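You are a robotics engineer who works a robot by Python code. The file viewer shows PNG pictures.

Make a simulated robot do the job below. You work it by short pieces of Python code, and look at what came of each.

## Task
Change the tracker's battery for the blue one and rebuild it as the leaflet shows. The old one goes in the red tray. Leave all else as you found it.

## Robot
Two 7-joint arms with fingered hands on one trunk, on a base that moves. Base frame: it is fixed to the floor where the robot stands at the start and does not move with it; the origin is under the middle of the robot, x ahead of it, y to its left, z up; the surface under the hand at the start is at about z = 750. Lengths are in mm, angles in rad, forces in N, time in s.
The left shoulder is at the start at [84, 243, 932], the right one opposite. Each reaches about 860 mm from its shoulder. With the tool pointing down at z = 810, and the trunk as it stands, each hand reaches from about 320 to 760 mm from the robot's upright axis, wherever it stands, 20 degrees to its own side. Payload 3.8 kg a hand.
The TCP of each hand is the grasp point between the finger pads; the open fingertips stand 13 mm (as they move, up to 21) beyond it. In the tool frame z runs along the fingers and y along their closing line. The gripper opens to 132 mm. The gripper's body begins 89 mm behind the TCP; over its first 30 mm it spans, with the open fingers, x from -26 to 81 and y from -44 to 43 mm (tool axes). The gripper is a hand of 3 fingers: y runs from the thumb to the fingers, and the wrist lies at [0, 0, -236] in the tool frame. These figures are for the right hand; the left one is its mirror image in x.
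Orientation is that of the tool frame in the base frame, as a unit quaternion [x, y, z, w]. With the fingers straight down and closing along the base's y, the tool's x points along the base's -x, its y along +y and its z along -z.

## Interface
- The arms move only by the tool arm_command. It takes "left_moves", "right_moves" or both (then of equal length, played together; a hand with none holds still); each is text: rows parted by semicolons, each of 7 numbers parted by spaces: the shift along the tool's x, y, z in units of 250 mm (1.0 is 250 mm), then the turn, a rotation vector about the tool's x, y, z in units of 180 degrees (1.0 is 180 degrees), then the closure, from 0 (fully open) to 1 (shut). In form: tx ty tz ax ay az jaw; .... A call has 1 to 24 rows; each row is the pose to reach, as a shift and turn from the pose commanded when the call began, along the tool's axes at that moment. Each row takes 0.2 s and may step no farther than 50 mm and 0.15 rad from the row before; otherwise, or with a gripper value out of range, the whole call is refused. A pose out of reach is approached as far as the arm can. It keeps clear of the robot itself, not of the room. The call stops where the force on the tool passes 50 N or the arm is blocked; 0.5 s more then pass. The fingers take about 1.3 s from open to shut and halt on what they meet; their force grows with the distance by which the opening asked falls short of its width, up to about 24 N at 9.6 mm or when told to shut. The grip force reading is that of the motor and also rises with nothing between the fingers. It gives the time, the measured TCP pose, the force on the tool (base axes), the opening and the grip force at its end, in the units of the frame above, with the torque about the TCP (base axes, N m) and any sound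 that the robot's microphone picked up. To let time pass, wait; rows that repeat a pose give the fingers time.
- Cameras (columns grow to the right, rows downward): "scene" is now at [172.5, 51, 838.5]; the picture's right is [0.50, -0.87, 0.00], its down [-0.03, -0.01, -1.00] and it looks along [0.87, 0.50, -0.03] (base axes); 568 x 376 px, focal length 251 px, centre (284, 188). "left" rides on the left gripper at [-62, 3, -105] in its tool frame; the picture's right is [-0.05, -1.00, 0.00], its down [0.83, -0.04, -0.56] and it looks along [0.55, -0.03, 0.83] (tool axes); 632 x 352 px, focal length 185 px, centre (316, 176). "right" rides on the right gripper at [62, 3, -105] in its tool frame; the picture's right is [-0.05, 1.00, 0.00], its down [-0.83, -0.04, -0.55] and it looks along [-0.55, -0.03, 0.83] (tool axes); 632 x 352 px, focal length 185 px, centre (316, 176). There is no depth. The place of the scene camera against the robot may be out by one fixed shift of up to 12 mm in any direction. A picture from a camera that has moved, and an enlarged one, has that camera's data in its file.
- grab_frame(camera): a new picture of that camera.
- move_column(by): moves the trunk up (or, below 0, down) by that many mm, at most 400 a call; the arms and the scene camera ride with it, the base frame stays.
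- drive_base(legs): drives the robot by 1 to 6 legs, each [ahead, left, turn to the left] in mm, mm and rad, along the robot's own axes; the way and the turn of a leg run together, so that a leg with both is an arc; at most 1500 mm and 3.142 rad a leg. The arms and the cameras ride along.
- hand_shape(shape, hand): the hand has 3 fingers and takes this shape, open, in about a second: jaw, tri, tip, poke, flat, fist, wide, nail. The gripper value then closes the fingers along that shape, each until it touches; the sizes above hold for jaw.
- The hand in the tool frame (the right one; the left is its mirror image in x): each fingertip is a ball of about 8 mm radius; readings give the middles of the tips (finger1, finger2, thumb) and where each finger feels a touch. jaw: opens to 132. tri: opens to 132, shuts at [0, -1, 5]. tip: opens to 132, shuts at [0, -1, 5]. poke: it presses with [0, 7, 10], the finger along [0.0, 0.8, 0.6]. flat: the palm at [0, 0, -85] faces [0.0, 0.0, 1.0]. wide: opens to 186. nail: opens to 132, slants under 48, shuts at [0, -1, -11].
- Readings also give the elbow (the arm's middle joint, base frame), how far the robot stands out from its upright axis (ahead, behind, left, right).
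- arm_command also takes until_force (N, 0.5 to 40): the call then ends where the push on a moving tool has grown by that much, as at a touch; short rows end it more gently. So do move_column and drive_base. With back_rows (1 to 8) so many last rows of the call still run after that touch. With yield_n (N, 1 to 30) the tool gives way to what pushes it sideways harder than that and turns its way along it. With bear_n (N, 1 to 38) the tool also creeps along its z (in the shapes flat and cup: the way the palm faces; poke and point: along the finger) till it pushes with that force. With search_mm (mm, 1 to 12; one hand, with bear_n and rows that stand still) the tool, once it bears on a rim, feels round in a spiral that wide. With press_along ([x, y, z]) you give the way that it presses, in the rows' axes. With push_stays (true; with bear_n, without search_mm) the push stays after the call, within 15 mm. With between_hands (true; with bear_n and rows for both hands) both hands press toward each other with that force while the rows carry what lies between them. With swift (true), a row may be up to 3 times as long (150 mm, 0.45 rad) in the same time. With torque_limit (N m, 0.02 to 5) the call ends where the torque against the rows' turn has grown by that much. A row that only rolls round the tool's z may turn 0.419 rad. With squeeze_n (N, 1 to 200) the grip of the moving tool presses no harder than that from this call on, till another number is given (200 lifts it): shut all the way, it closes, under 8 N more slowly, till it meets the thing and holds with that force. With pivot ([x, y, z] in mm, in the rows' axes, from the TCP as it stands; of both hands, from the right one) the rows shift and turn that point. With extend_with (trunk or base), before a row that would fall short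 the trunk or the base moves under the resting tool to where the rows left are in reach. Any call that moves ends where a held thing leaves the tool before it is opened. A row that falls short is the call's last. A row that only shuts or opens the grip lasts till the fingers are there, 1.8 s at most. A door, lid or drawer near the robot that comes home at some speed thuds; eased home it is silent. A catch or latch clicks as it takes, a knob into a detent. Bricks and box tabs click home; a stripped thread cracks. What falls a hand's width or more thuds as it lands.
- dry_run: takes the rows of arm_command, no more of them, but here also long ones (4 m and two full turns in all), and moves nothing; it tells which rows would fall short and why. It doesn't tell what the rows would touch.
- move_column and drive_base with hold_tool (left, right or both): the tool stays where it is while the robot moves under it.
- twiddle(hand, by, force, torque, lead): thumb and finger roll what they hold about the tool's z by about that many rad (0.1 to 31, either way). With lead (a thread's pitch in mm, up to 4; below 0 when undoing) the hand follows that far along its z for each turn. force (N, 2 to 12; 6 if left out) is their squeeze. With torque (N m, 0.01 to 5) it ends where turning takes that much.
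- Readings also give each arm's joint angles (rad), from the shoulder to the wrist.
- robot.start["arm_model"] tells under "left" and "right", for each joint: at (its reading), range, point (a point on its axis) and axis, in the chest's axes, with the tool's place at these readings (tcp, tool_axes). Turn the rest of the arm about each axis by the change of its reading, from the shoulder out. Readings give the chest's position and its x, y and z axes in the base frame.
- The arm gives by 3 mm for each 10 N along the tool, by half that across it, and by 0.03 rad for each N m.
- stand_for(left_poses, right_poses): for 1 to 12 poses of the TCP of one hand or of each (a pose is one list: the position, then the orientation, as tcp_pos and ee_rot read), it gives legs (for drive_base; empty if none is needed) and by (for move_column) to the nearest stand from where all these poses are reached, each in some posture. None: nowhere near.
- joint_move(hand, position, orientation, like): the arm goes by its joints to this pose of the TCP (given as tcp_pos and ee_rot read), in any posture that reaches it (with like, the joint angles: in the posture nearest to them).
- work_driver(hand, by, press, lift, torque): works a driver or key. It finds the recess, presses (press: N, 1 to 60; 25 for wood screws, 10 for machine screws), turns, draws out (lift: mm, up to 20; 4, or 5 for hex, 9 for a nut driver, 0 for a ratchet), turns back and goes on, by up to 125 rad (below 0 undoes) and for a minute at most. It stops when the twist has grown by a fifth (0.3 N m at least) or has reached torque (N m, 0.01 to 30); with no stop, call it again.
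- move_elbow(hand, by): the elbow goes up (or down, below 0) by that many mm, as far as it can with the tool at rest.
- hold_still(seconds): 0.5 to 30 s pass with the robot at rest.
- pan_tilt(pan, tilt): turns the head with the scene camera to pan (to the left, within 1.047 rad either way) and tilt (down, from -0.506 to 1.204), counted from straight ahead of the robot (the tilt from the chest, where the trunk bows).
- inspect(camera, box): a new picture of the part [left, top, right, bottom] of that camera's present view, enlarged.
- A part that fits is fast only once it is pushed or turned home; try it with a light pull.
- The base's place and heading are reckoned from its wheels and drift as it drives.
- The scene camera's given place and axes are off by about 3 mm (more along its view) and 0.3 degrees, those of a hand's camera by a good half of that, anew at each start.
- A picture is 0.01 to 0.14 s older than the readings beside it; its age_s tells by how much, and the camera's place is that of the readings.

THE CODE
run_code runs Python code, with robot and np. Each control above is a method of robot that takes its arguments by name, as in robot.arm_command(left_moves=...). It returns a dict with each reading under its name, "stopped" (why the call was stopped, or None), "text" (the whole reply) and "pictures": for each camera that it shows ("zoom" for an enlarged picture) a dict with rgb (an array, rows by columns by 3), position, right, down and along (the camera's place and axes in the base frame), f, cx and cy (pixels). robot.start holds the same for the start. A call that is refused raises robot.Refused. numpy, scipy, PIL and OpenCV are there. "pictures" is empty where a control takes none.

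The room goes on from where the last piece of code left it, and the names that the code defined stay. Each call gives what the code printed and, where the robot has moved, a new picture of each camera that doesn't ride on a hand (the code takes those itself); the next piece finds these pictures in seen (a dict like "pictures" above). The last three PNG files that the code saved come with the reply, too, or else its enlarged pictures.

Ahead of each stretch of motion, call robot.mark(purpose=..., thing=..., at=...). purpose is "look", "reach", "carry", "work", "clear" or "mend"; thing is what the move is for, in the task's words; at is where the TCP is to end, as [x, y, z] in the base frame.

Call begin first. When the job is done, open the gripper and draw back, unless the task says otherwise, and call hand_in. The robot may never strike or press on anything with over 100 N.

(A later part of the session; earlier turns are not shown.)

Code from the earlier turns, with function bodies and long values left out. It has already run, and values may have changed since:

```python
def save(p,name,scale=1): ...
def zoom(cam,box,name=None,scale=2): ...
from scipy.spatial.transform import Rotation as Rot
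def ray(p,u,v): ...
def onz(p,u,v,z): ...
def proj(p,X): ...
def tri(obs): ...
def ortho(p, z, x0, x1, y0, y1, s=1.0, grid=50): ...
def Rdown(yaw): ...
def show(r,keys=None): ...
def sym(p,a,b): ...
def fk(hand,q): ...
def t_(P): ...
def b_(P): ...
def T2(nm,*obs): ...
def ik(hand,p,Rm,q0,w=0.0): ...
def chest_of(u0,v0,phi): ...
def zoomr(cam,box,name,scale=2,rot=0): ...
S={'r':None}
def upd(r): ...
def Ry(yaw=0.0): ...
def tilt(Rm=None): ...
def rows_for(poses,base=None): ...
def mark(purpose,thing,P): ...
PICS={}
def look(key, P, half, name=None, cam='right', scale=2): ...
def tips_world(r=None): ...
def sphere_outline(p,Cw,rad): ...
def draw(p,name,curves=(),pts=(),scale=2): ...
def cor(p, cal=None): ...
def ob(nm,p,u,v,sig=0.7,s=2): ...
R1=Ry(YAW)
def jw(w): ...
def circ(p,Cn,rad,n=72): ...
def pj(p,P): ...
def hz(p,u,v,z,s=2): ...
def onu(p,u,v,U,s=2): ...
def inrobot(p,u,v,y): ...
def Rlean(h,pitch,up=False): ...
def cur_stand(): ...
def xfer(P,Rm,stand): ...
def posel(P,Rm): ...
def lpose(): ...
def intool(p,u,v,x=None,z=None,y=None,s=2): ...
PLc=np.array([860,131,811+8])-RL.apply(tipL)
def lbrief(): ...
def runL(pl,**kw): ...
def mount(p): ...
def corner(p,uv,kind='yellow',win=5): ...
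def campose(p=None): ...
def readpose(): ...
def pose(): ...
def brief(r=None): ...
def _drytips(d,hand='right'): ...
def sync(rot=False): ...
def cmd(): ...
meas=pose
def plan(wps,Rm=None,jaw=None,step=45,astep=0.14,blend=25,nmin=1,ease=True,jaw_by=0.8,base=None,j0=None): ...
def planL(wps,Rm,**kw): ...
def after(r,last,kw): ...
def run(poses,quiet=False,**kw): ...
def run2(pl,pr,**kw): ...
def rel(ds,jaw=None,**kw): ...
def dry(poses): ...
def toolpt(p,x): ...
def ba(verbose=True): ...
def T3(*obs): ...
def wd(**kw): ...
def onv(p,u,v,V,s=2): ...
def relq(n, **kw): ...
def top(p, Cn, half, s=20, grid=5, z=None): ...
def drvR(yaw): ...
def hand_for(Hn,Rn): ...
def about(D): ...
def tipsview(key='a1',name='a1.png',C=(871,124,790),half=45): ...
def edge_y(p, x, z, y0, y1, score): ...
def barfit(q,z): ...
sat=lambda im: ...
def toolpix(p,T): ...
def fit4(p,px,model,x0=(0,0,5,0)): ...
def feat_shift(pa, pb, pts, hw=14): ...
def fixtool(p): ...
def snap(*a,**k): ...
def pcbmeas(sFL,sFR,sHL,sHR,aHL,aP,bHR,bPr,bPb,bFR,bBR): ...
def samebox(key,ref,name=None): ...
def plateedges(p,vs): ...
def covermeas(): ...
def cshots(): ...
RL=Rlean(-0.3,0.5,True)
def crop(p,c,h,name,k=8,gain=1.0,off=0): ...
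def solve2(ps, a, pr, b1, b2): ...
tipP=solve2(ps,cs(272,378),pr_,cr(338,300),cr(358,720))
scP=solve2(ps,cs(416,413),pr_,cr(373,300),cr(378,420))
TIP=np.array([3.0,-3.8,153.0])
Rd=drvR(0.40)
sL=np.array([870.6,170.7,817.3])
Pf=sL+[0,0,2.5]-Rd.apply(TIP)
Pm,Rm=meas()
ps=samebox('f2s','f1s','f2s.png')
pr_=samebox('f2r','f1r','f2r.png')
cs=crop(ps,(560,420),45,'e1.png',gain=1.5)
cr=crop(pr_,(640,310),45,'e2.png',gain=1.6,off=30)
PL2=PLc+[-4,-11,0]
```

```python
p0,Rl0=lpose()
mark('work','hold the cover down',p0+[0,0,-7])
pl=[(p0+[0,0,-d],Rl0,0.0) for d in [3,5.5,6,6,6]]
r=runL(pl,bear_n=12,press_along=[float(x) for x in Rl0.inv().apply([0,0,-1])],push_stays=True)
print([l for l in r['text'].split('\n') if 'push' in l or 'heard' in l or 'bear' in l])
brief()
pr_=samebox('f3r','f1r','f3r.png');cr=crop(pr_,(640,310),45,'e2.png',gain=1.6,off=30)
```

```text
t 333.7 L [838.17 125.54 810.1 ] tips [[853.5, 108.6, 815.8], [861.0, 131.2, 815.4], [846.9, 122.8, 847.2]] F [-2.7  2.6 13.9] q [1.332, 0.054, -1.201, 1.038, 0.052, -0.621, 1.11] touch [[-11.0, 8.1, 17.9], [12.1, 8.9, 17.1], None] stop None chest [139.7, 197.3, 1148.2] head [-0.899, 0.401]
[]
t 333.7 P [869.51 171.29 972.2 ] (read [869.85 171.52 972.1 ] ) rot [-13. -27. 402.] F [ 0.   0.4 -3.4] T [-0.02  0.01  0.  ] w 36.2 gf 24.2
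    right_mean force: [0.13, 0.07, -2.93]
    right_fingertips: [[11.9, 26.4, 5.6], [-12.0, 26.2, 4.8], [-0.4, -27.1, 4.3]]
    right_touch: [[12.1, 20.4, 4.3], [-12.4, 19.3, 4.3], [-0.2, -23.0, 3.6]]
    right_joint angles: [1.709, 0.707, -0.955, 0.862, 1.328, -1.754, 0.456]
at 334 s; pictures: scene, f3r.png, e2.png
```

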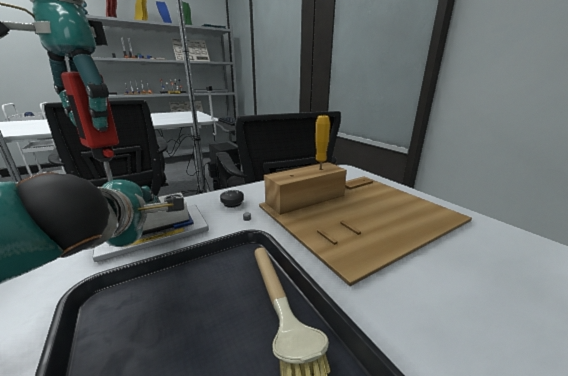

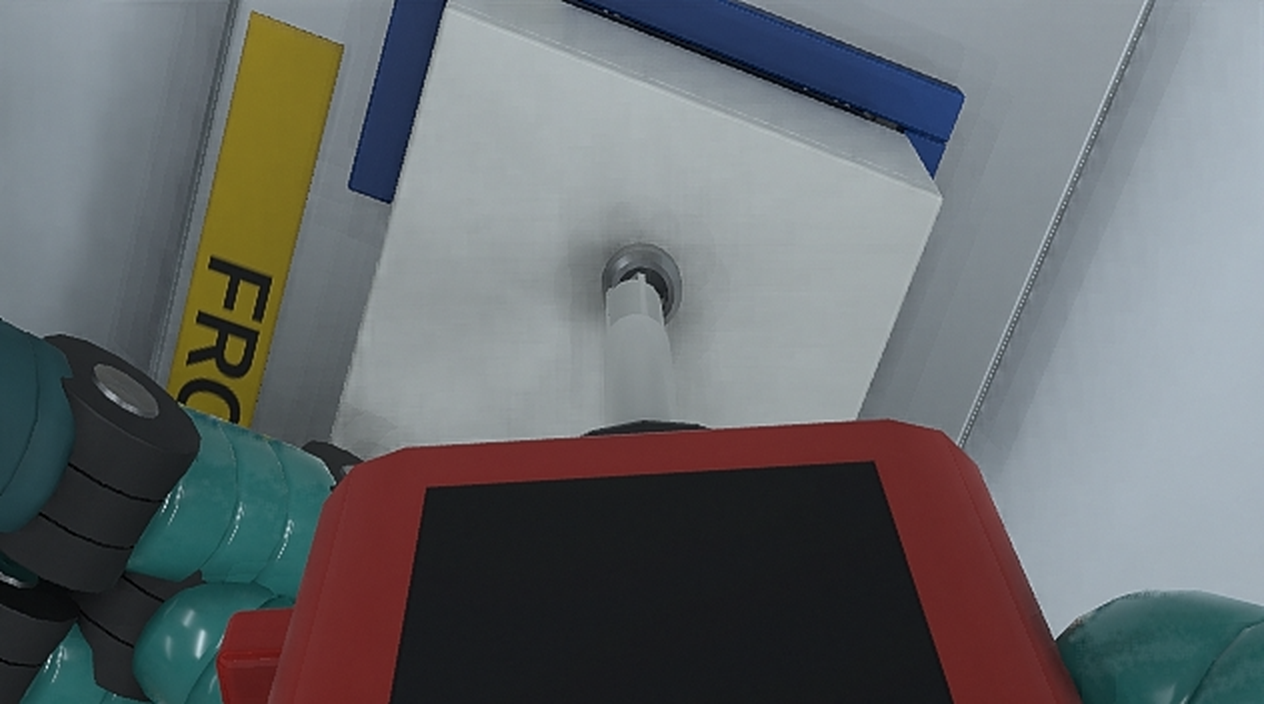

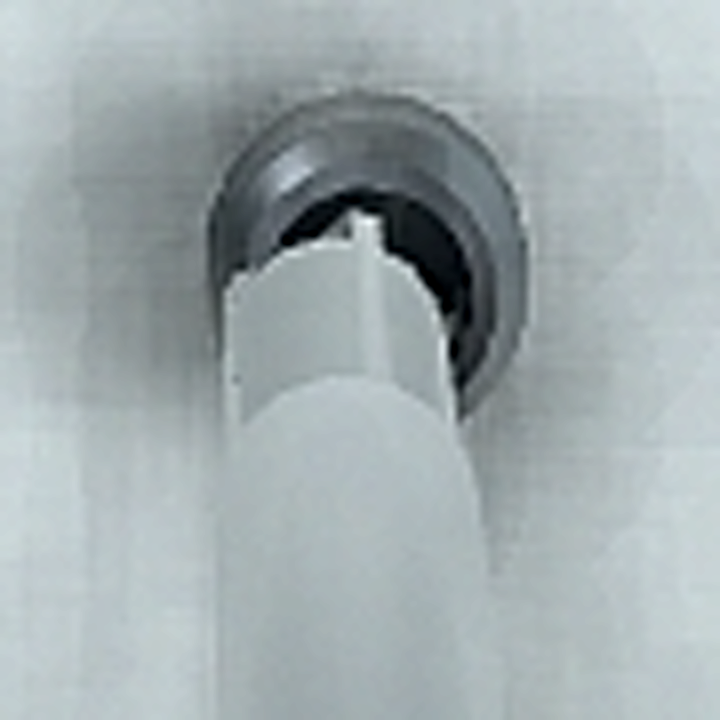

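```python
mark('reach','left screw with the driver',cmd()[0]+[1.5,-1.0,0])
rel([[1.5,-1.0,0]])
pr_=samebox('f3r','f1r');cr=crop(pr_,(640,310),45,'e2.png',gain=1.6,off=30)
look('g1',sL,12,'g1.png',cam='left');lbrief()
```

```text
t 334.6 P [871.2  170.44 972.1 ] (read [870.82 170.4  972.8 ] ) rot [-14. -28. 402.] F [ 0.4  0.8 -3.6] T [ 0.04 -0.   -0.03] w 36.2 gf 24.3
    right_fingertips: [[11.9, 26.4, 5.6], [-12.0, 26.2, 4.8], [-0.4, -27.1, 4.3]]
    right_touch: [[12.2, 20.2, 4.6], [-11.8, 20.2, 4.9], [-0.4, -21.5, 3.5]]
    right_joint angles: [1.712, 0.703, -0.955, 0.853, 1.326, -1.752, 0.449]
    cmd [872.27 169.46 972.88] meas-cmd [-1.06  0.98 -0.77]
t 334.6 L [838.02 125.71 812.1 ] tips [[853.0, 108.9, 815.8], [859.6, 131.4, 816.2], [846.7, 123.0, 849.2]] F [-0.1  1.4 14. ] q [1.335, 0.054, -1.199, 1.04, 0.052, -0.623, 1.108] touch [[-11.1, 6.7, 17.5], [12.0, 7.2, 16.9], None] stop None chest [140.0, 197.2, 1148.1] head [-0.899, 0.401]
at 335 s; pictures: scene, e2.png, g1.png
```

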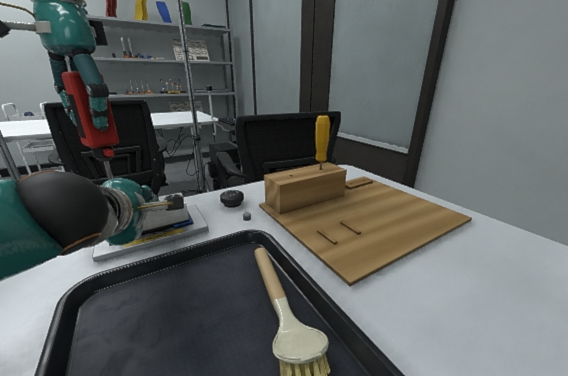

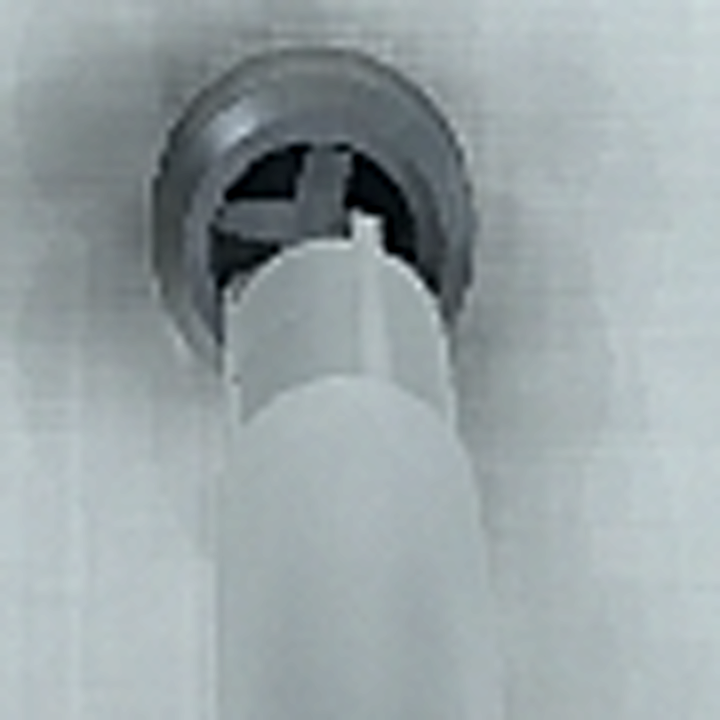

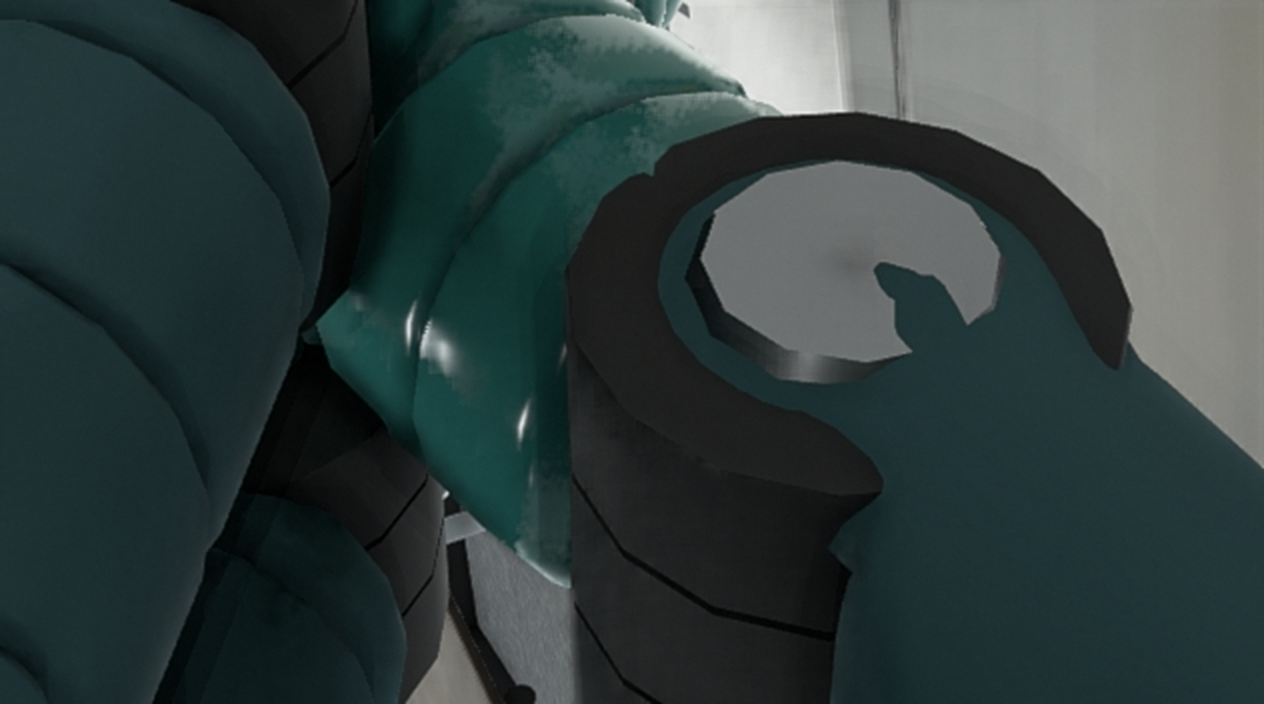

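```python
z0=meas()[0][2]
mark('work','tighten the left screw',cmd()[0]+[-0.4,-0.2,-8])
r=rel([[-0.4,-0.2,-2],[-0.4,-0.2,-4]]+[[-0.4,-0.2,-4]]*16,bear_n=14)
Pm,Rm=meas();print('tip',Pm+Rm.apply(TIP),'sank',z0-Pm[2]);lbrief()
pr_=samebox('f4r','f1r','f4r.png');cr=crop(pr_,(640,310),45,'e2.png',gain=1.6,off=30)
```

```text
t 338.6 P [869.99 172.18 962.29] (read [869.92 172.56 961.7 ] ) rot [-11. -30. 428.] F [-1.7  0.6  9.3] T [-0.07  0.13  0.69] w 37.6 gf 24.0
    right_mean force: [-0.88, -0.49, 10.06]
    right_fingertips: [[11.8, 25.0, 4.2], [-12.0, 26.4, 3.0], [-0.4, -27.7, 4.3]]
    right_touch: [[11.5, 19.0, 3.9], [-11.4, 21.3, 4.1], [-0.3, -22.4, 4.5]]
    right_joint angles: [1.693, 0.702, -0.951, 0.864, 1.321, -1.738, 0.429]
    heard: click
    cmd [871.45 170.08 954.18] meas-cmd [-1.47  2.09  8.11]
tip [870.12 172.71 809.21] sank 9.813807806189288
t 338.6 L [838.52 125.62 814.4 ] tips [[851.0, 109.8, 816.7], [857.7, 133.3, 816.6], [847.9, 123.3, 849.5]] F [ 3.6 -0.6 11.3] q [1.34, 0.056, -1.199, 1.04, 0.065, -0.623, 1.101] touch [[-12.1, 4.5, 16.9], [12.3, 4.9, 16.9], None] stop None chest [139.5, 196.8, 1148.2] head [-0.899, 0.401]
at 339 s; pictures: scene, f4r.png, e2.png
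```

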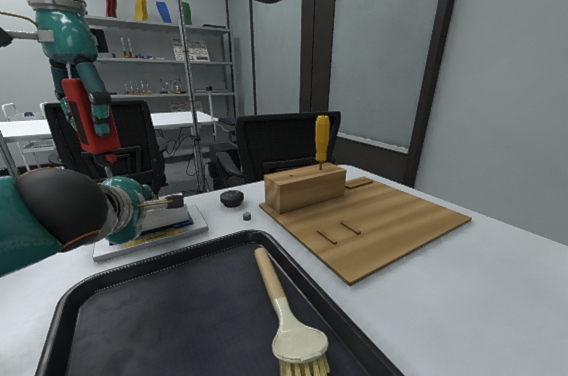

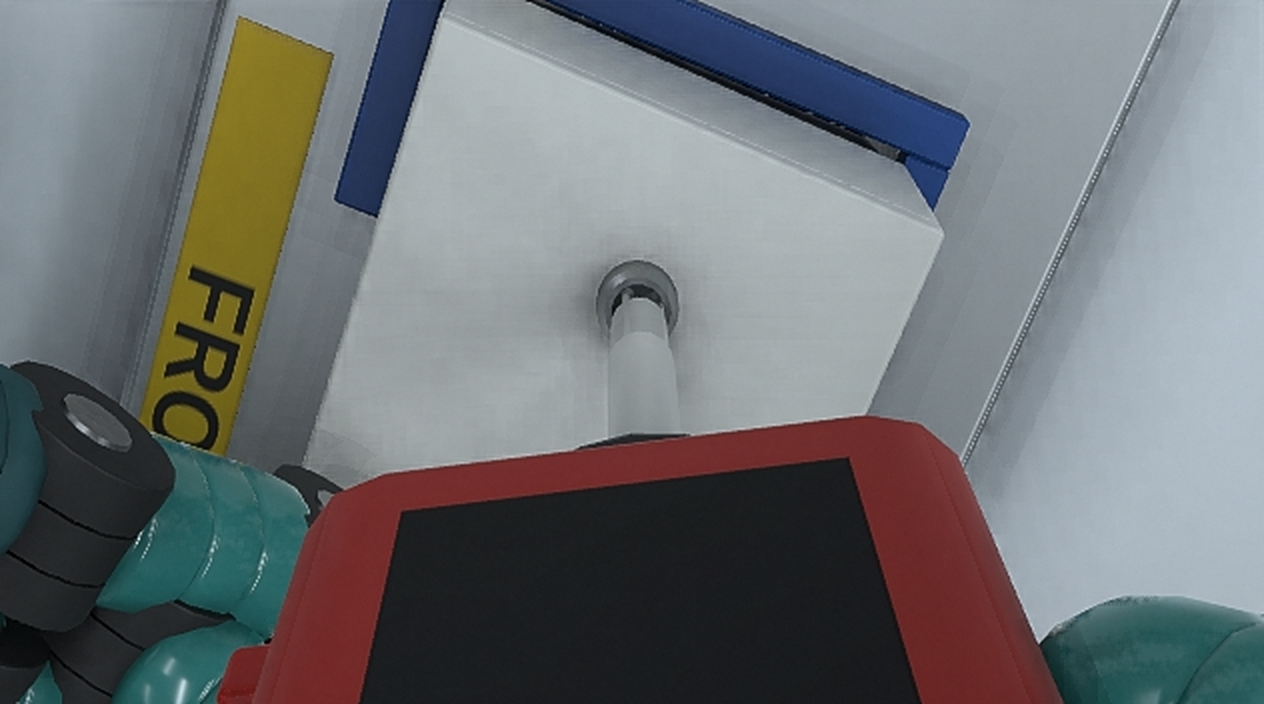

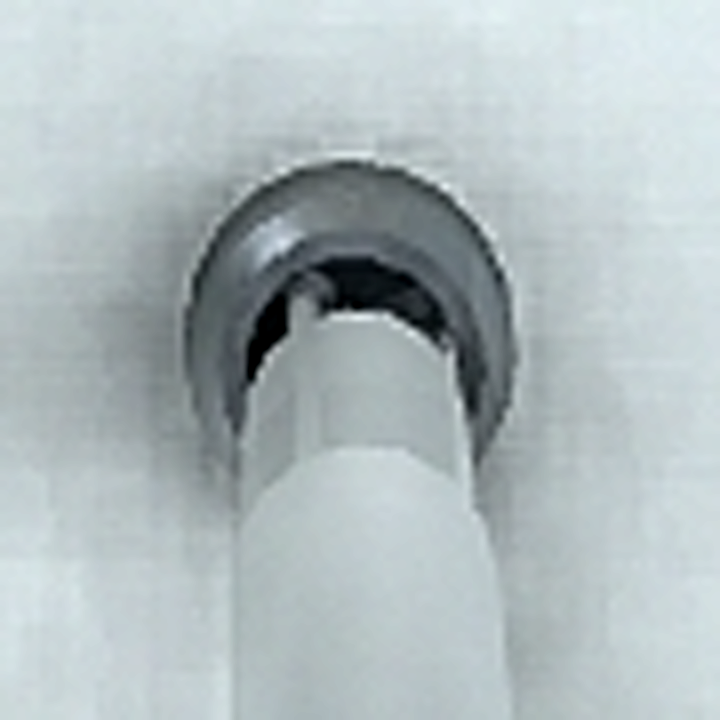

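```python
p0,R0=cmd()
mark('clear','driver off the left screw',p0+[0,0,25])
Rz=lambda a:Rot.from_rotvec([0,0,a])
run([(p0+[0,0,d],Rz(a)*R0,S['jaw']) for d,a in [(3,0.03),(6,0.07),(7.5,0.10)]])
lbrief()
```

```text
t 339.7 P [869.85 170.34 963.02] (read [869.58 170.23 963.5 ] ) rot [ -2.   3. 101.] F [-1.2 -0.7 -0.5] T [-0.05  0.09  0.06] w 37.6 gf 24.6
    right_fingertips: [[11.8, 25.0, 4.2], [-12.0, 24.8, 4.7], [-0.4, -27.7, 4.3]]
    right_touch: [[10.8, 19.7, 4.9], [-11.6, 20.3, 3.9], [0.6, -21.7, 3.5]]
    right_joint angles: [1.695, 0.703, -0.951, 0.859, 1.323, -1.742, 0.351]
    cmd [871.45 170.08 961.68] meas-cmd [-1.6   0.25  1.35]
t 339.7 L [838.58 125.5  814.4 ] tips [[851.1, 109.7, 816.7], [857.7, 133.2, 816.6], [848.0, 123.2, 849.5]] F [ 3.4 -0.6 11.7] q [1.339, 0.058, -1.199, 1.045, 0.061, -0.627, 1.101] touch [[-12.4, 4.5, 17.3], [11.9, 4.4, 16.1], None] stop None chest [140.2, 197.1, 1148.1] head [-0.899, 0.401]
at 340 s; pictures: scene
```

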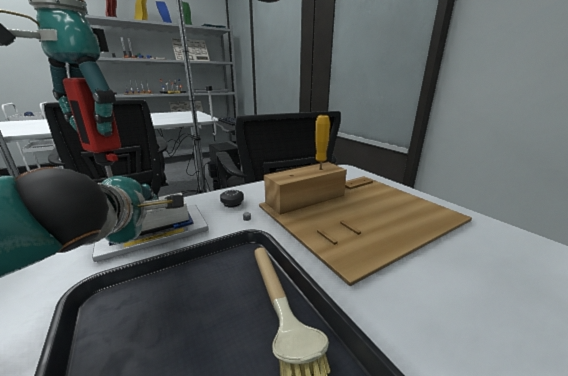

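```python
p0,R0=cmd()
run([(p0+[-0.6,-0.2,d],Rz(0.015)*R0,S['jaw']) for d in [2,5,9,14,19]],until_force=6)
lbrief()
Pm,Rm=meas();print('tip',Pm+Rm.apply(TIP))
pr_=samebox('f5r','f1r','f5r.png')
look('f5s',(871,78,817),15,'f5s.png',cam='scene');
```

```text
t 341.9 P [871.5  169.69 980.55] (read [871.33 169.78 980.6 ] ) rot [-0.  1. 17.] F [-0.1 -0.2 -3.8] T [0.02 0.02 0.03] w 37.6 gf 24.3
    right_fingertips: [[11.8, 25.0, 4.2], [-12.0, 24.8, 4.7], [-0.4, -27.7, 4.3]]
    right_touch: [[11.3, 19.3, 4.7], [-11.8, 19.7, 3.7], [0.4, -22.2, 4.2]]
    right_joint angles: [1.723, 0.705, -0.944, 0.845, 1.325, -1.768, 0.326]
    cmd [870.85 169.88 980.68] meas-cmd [ 0.65 -0.2  -0.13]
t 341.9 L [837.49 125.16 813.4 ] tips [[851.9, 108.1, 814.5], [857.8, 131.7, 815.7], [846.9, 122.9, 848.5]] F [-0.5  0.8 11.1] q [1.337, 0.058, -1.199, 1.049, 0.061, -0.628, 1.103] touch [[-12.6, 4.5, 17.4], [11.1, 4.4, 17.4], None] stop None chest [140.0, 197.3, 1148.1] head [-0.899, 0.401]
tip [871.03 169.88 827.48]
at 342 s; pictures: scene, f5r.png, f5s.png
```

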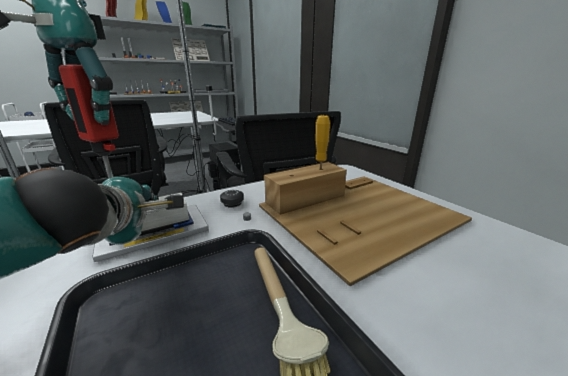

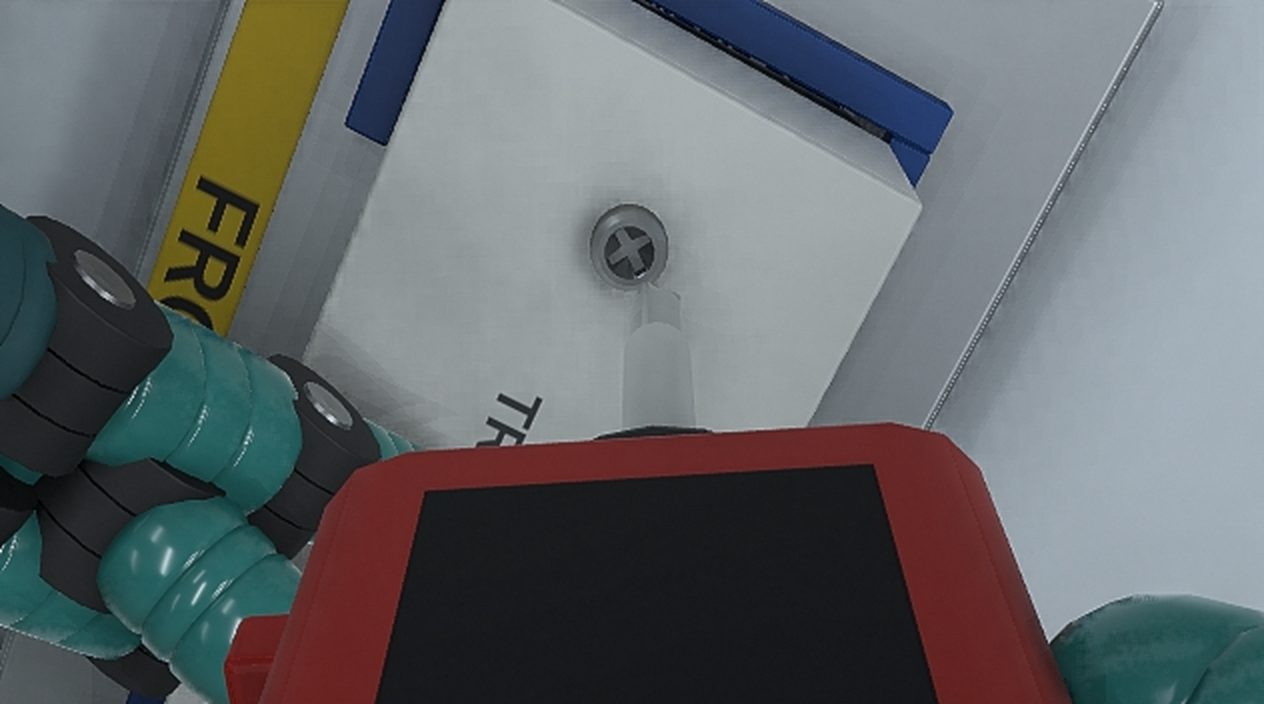

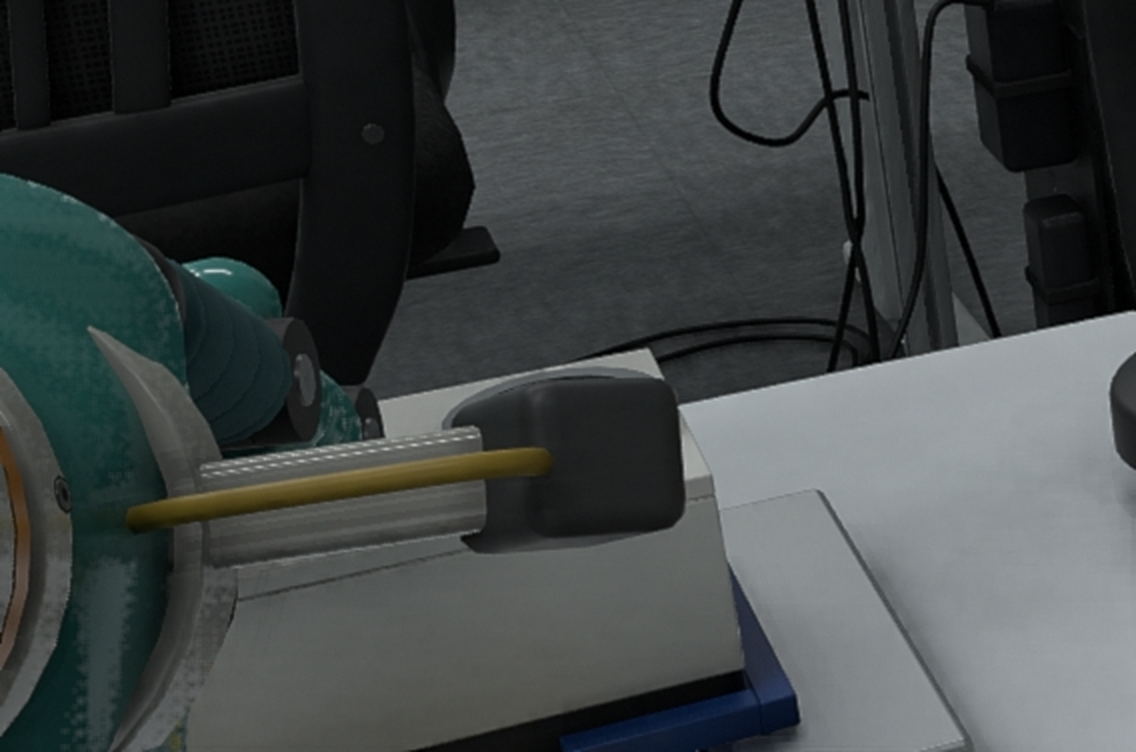

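```python
look('h0',(871,78,817),12,'h0.png',cam='left');
snap('d3r',[200,150,450,300],'d3r.png',cam='right');
pr_=PICS['f5r'];cr=crop(pr_,(640,280),45,'e2.png',gain=2.2,off=70)
```

```text
at 342 s; pictures: h0.png, d3r.png, e2.png
```

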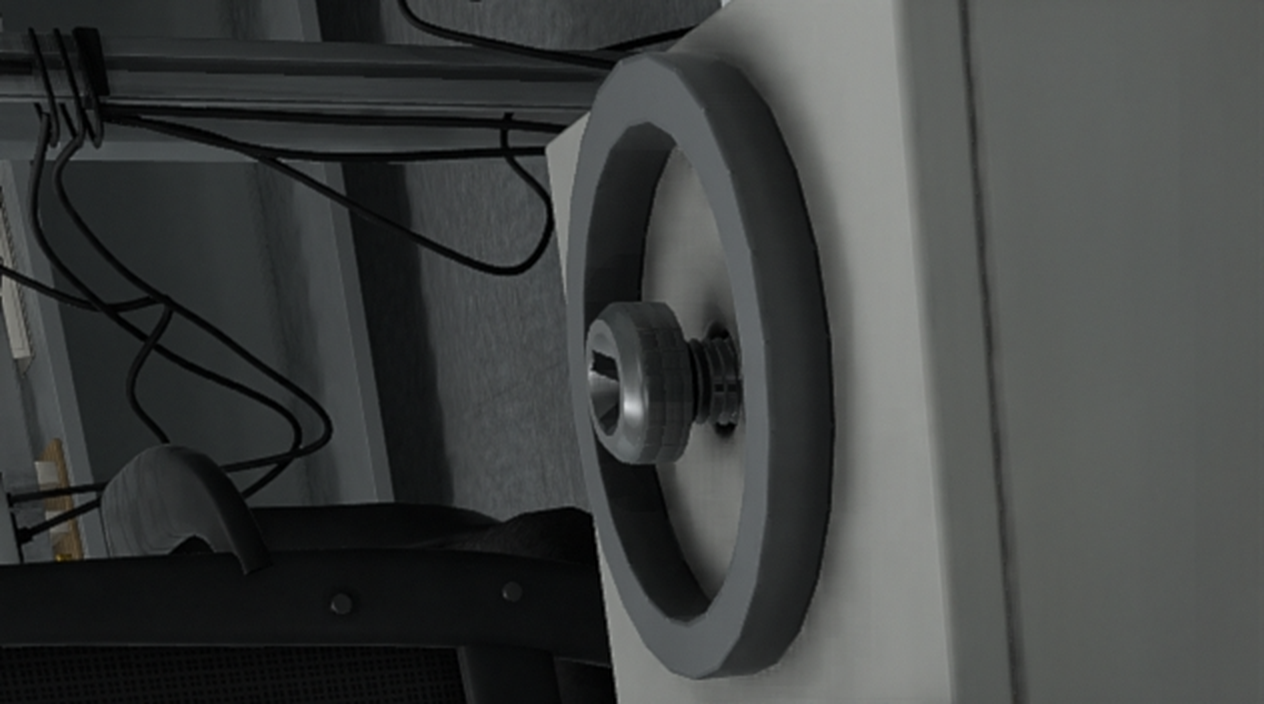

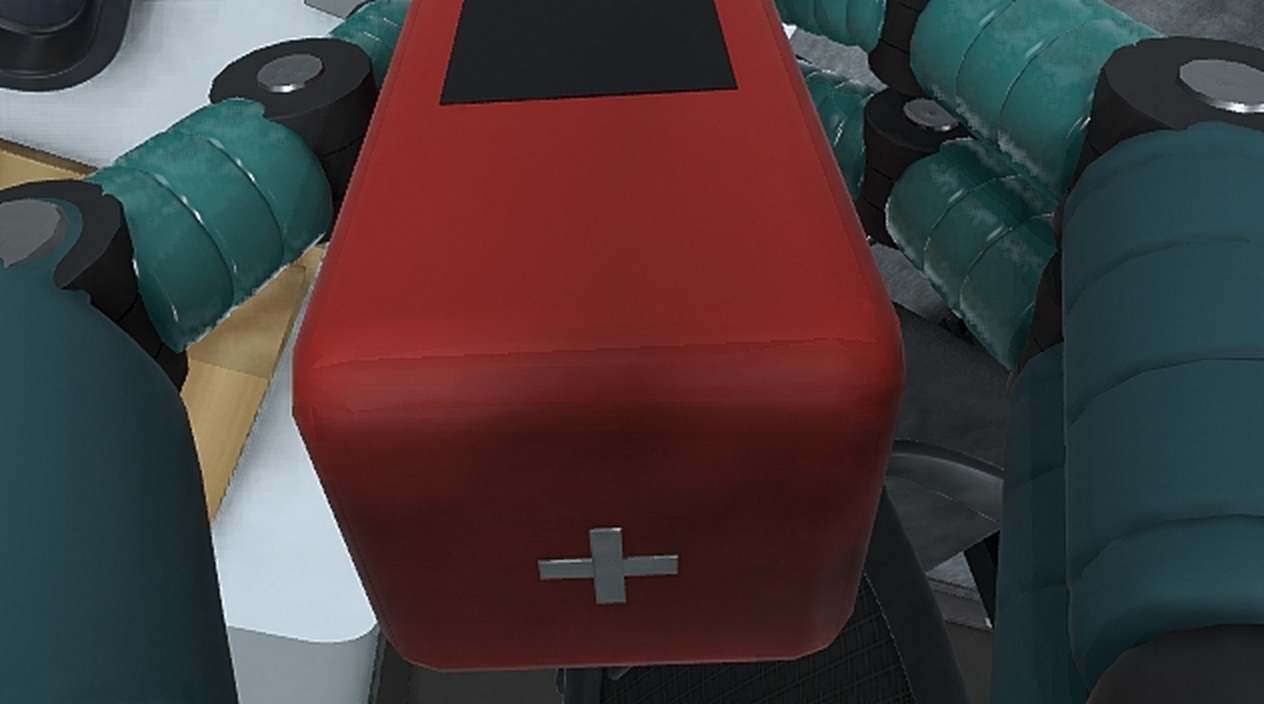

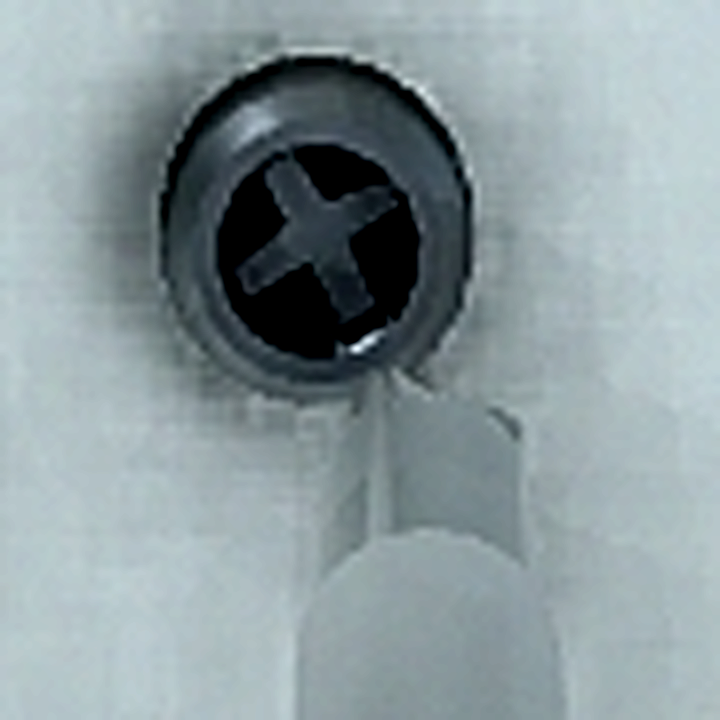

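```python
TIP=np.array([2.0,-1.4,153.0]);topt=intool(PICS['d3r'],608,566,z=-70.3);print(topt)
sL2=hz(PICS['f5r'],630,252,814.5);print(sL2)
sR=np.array([871.3,sL2[1]-92.45,817.3])
Rd=drvR(0.40);Pf=sR+[0,0,7]-Rd.apply(TIP);p0,R0=cmd();print(Pf)
mark('reach','right screw with the driver',Pf)
run(plan([[884,150,p0[2]+10],[884,100,p0[2]+10],Pf],Rd,nmin=7,blend=25))
Pm,Rm=meas();print('tip',Pm+Rm.apply(TIP));lbrief()
pr_=samebox('i1r','f1r','i1r.png');cr=crop(pr_,(640,280),45,'e2.png',gain=1.6,off=30)
samebox('h1','h0','h1.png');
```

```text
[ -1.12  -0.26 -70.3 ]
[870.91 169.93 814.5 ]
[867.18  76.81 977.26]
t 343.7 P [865.96  76.89 978.4 ] (read [866.14  77.04 978.5 ] ) rot [ -8. -17. 387.] F [ 0.4 -0.6 -3.7] T [ 0.    0.   -0.02] w 37.6 gf 24.6
    right_fingertips: [[11.8, 25.0, 4.2], [-12.0, 24.8, 4.7], [-0.4, -27.7, 4.3]]
    right_touch: [[10.8, 19.7, 5.1], [-12.4, 20.1, 3.8], [-0.5, -21.2, 3.7]]
    right_joint angles: [1.571, 0.977, -0.88, 1.168, 1.382, -1.777, -0.037]
    cmd [867.18  76.81 977.26] meas-cmd [-1.22  0.08  1.14]
tip [870.69  77.55 825.45]
t 343.7 L [839.41 124.86 812.9 ] tips [[851.6, 109.1, 814.0], [859.1, 131.4, 814.4], [848.5, 121.9, 847.5]] F [ 1.7  0.3 13.5] q [1.339, 0.056, -1.199, 1.044, 0.061, -0.625, 1.101] touch [[-12.1, 3.7, 16.0], [12.1, 4.3, 17.1], None] stop None chest [140.1, 196.9, 1147.6] head [-0.899, 0.401]
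at 344 s; pictures: scene, i1r.png, e2.png, h1.png
```

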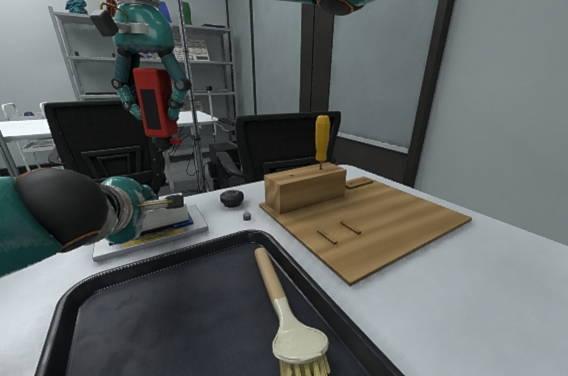

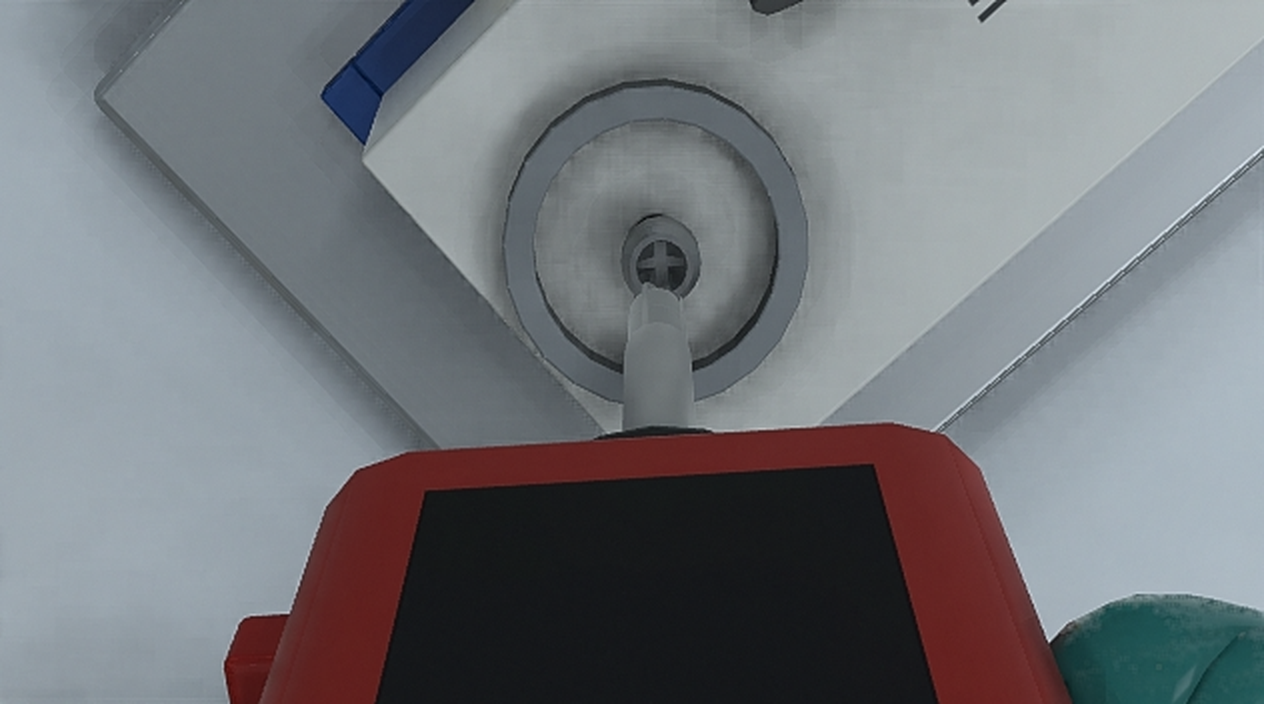

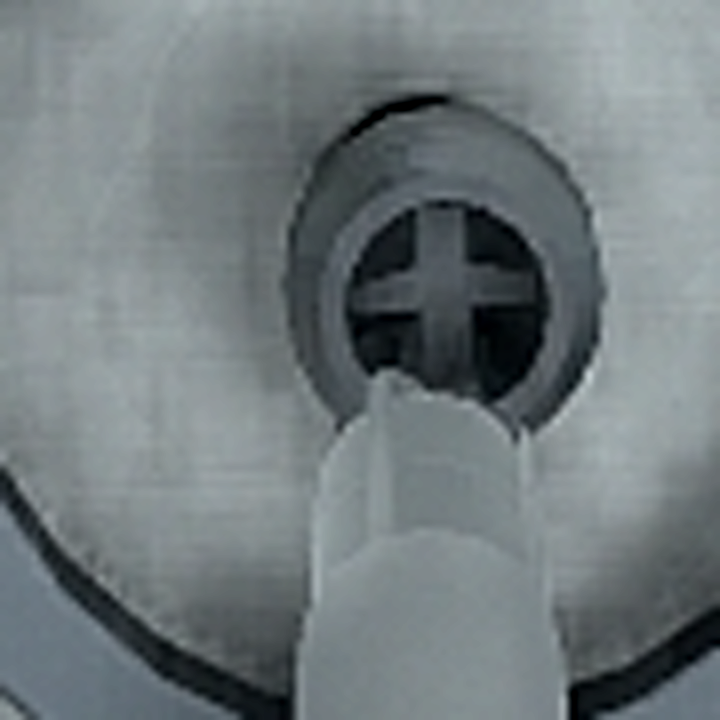

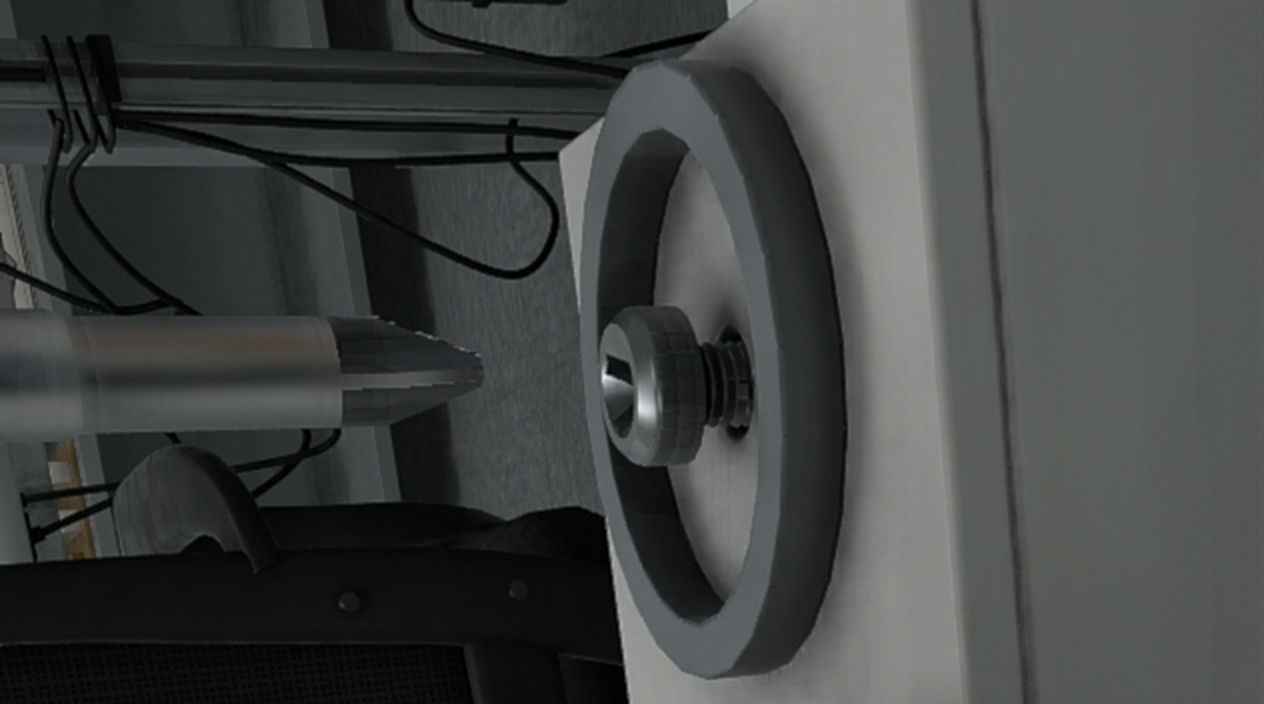

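```python
R0=Rot.from_rotvec([0,0,-0.013])*R1;print(R0.as_matrix().round(3));print(tilt())
pl_=PICS['h1'];pr_=PICS['i1r']
def rayT(p,a):
    o,d=ray(p if p['cam']=='left' else cor(p),a[0]/2,a[1]/2);return o,d
def solve3(pl_,a,pr,b1,b2):
    o,d=rayT(pl_,a);o1,d1=rayT(pr,b1);_,d2=rayT(pr,b2);n=np.cross(d1,d2);return t_(o+d*((o1-o)@n)/(d@n))
tp=solve3(pl_,(482,370),pr_,cr(418,450),cr(432,720));sc=solve3(pl_,(618,389),pr_,cr(447,250),cr(450,350))
Pm,Rm=meas();print(tp,sc,sc-tp,'model tip',Pm+Rm.apply(TIP),'hz',hz(pr_,*cr(448,305),817.3))
print('axis now',Rm.apply(TIP-topt)/223)
```

```text
[[-0.  1.  0.]
 [ 1.  0.  0.]
 [ 0.  0. -1.]]
[-0.02 -0.05  0.9 ]
[868.85  78.1  827.47] [869.27  79.35 819.25] [ 0.42  1.25 -8.22] model tip [870.69  77.55 825.45] hz [870.52  78.37 817.3 ]
axis now [ 0.03  0.01 -1.  ]
at 344 s; pictures: none, as the robot has not moved
```

```python
Rd=drvR(0.44);tgt=np.array([870.9,78.5,820.0]);p0,Rc=cmd();t0=p0+Rc.apply(TIP)
rv=(Rc.inv()*Rd).as_rotvec();poses=[]
for f in [0.15,0.42,0.7,0.92,1.0]:
    Rf=Rc*Rot.from_rotvec(rv*f);poses.append((t0+(tgt-t0)*f-Rf.apply(TIP),Rf,S['jaw']))
mark('reach','right screw with the driver',poses[-1][0])
run(poses)
Pm,Rm=meas();print('tip',Pm+Rm.apply(TIP))
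pr_=samebox('i2r','f1r');cr=crop(pr_,(640,280),45,'e2.png',gain=1.6,off=30)
samebox('h2','h0','h2.png');
```

```text
t 345.2 P [869.89  79.42 973.78] (read [870.09  79.29 974.1 ] ) rot [-15. -13. 442.] F [ 0.6  0.1 -3.6] T [0.01 0.01 0.03] w 37.6 gf 24.1
    right_fingertips: [[11.8, 25.0, 4.2], [-12.0, 24.8, 4.7], [-0.4, -27.7, 4.3]]
    right_touch: [[11.0, 19.6, 5.3], [-12.3, 20.3, 4.2], [0.0, -21.7, 4.3]]
    right_joint angles: [1.595, 0.941, -0.895, 1.086, 1.381, -1.792, 0.384]
    cmd [871.4   78.89 973.02] meas-cmd [-1.51  0.54  0.76]
tip [870.16  78.9  820.76]
at 345 s; pictures: scene, e2.png, h2.png
```

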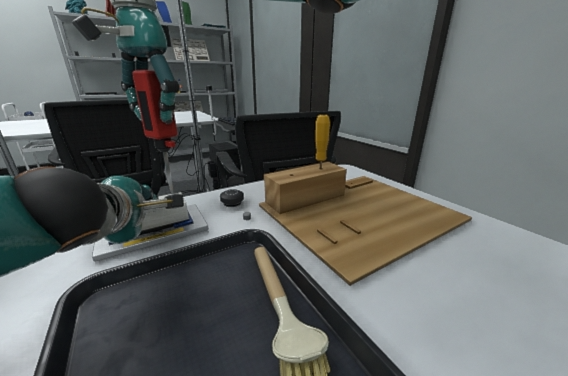

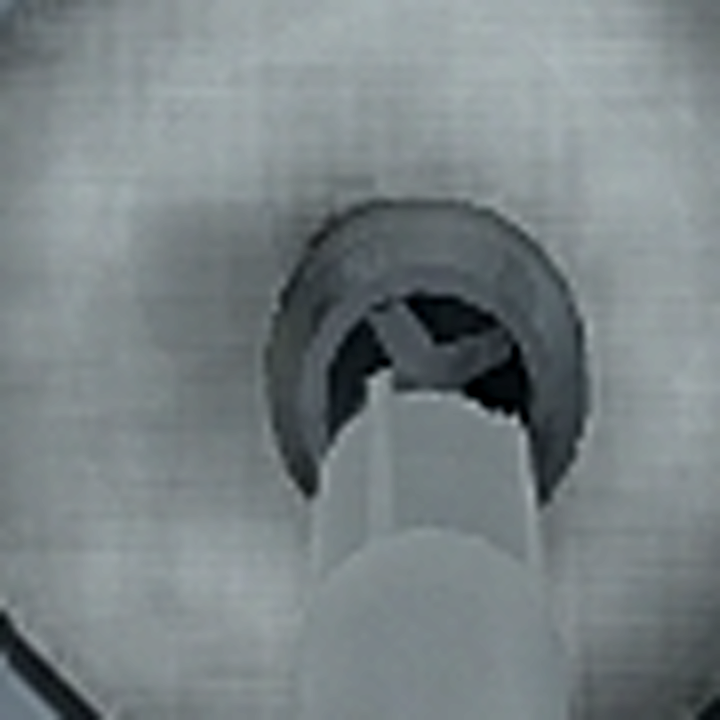

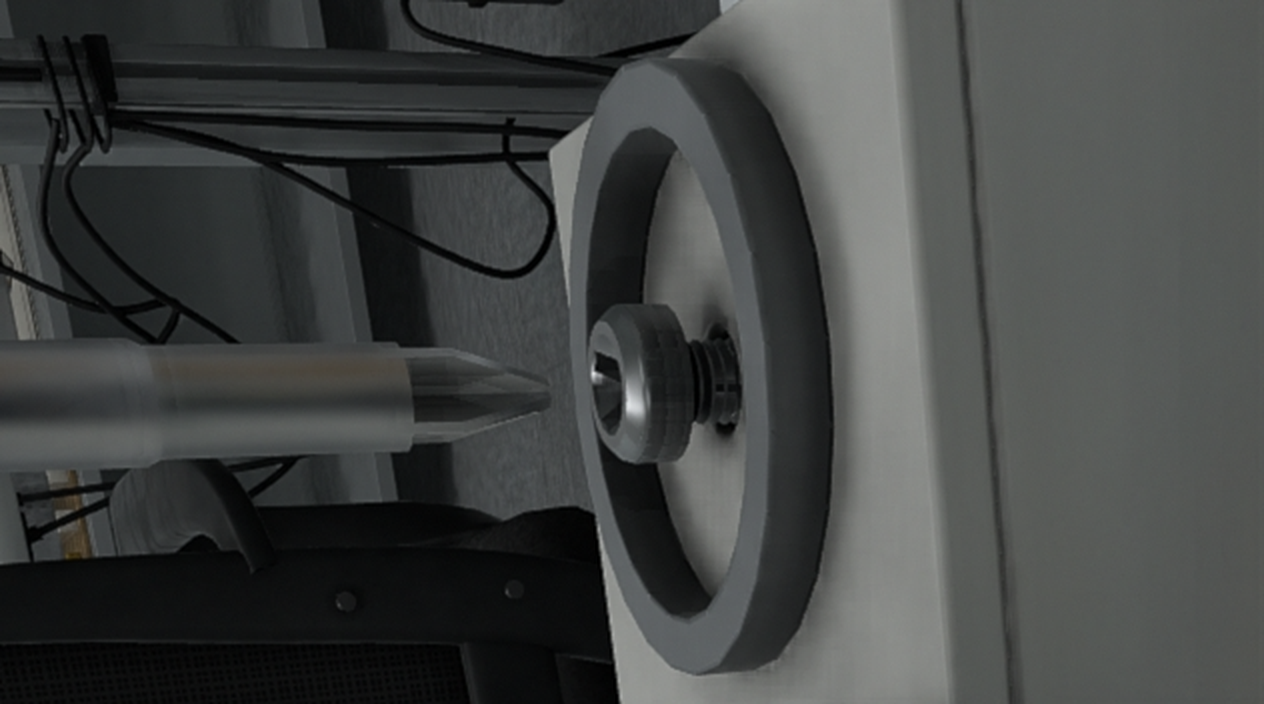

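```python
z0=meas()[0][2]
mark('work','tighten the right screw',cmd()[0]+[0.3,-0.2,-10])
r=rel([[0.3,-0.2,-2.5],[0.3,-0.2,-5]]+[[0.3,-0.2,-5]]*16,bear_n=14)
Pm,Rm=meas();print('tip',Pm+Rm.apply(TIP),'sank',z0-Pm[2]);lbrief()
samebox('i3r','f1r','i3r.png');samebox('h3','h0','h3.png');
```

```text
t 349.4 P [871.2   80.1  962.59] (read [871.52  80.24 962.8 ] ) rot [ -9. -12. 466.] F [ 0.1 -1.  11.7] T [-0.1  -0.04  0.74] w 37.4 gf 23.4
    right_mean force: [-0.31, -0.44, 10.34]
    right_fingertips: [[11.8, 25.0, 4.2], [-11.7, 25.9, 3.5], [-0.4, -27.7, 4.3]]
    right_touch: [[10.8, 19.1, 5.7], [-11.5, 20.9, 3.9], [-0.1, -22.5, 3.8]]
    right_joint angles: [1.576, 0.932, -0.894, 1.08, 1.374, -1.773, 0.358]
    heard: click
    cmd [871.18  79.02 954.84] meas-cmd [0.02 1.08 7.76]
tip [871.17  80.43 809.57] sank 11.189641059009773
t 349.4 L [838.74 126.5  814.6 ] tips [[850.7, 109.5, 816.3], [858.4, 133.7, 815.8], [847.5, 124.0, 851.3]] F [ 2.1 -0.5 11.9] q [1.34, 0.058, -1.197, 1.047, 0.063, -0.628, 1.1] touch [[-12.2, 4.6, 16.2], [11.6, 3.7, 16.7], None] stop None chest [138.4, 197.9, 1147.2] head [-0.899, 0.401]
at 349 s; pictures: scene, i3r.png, h3.png
```

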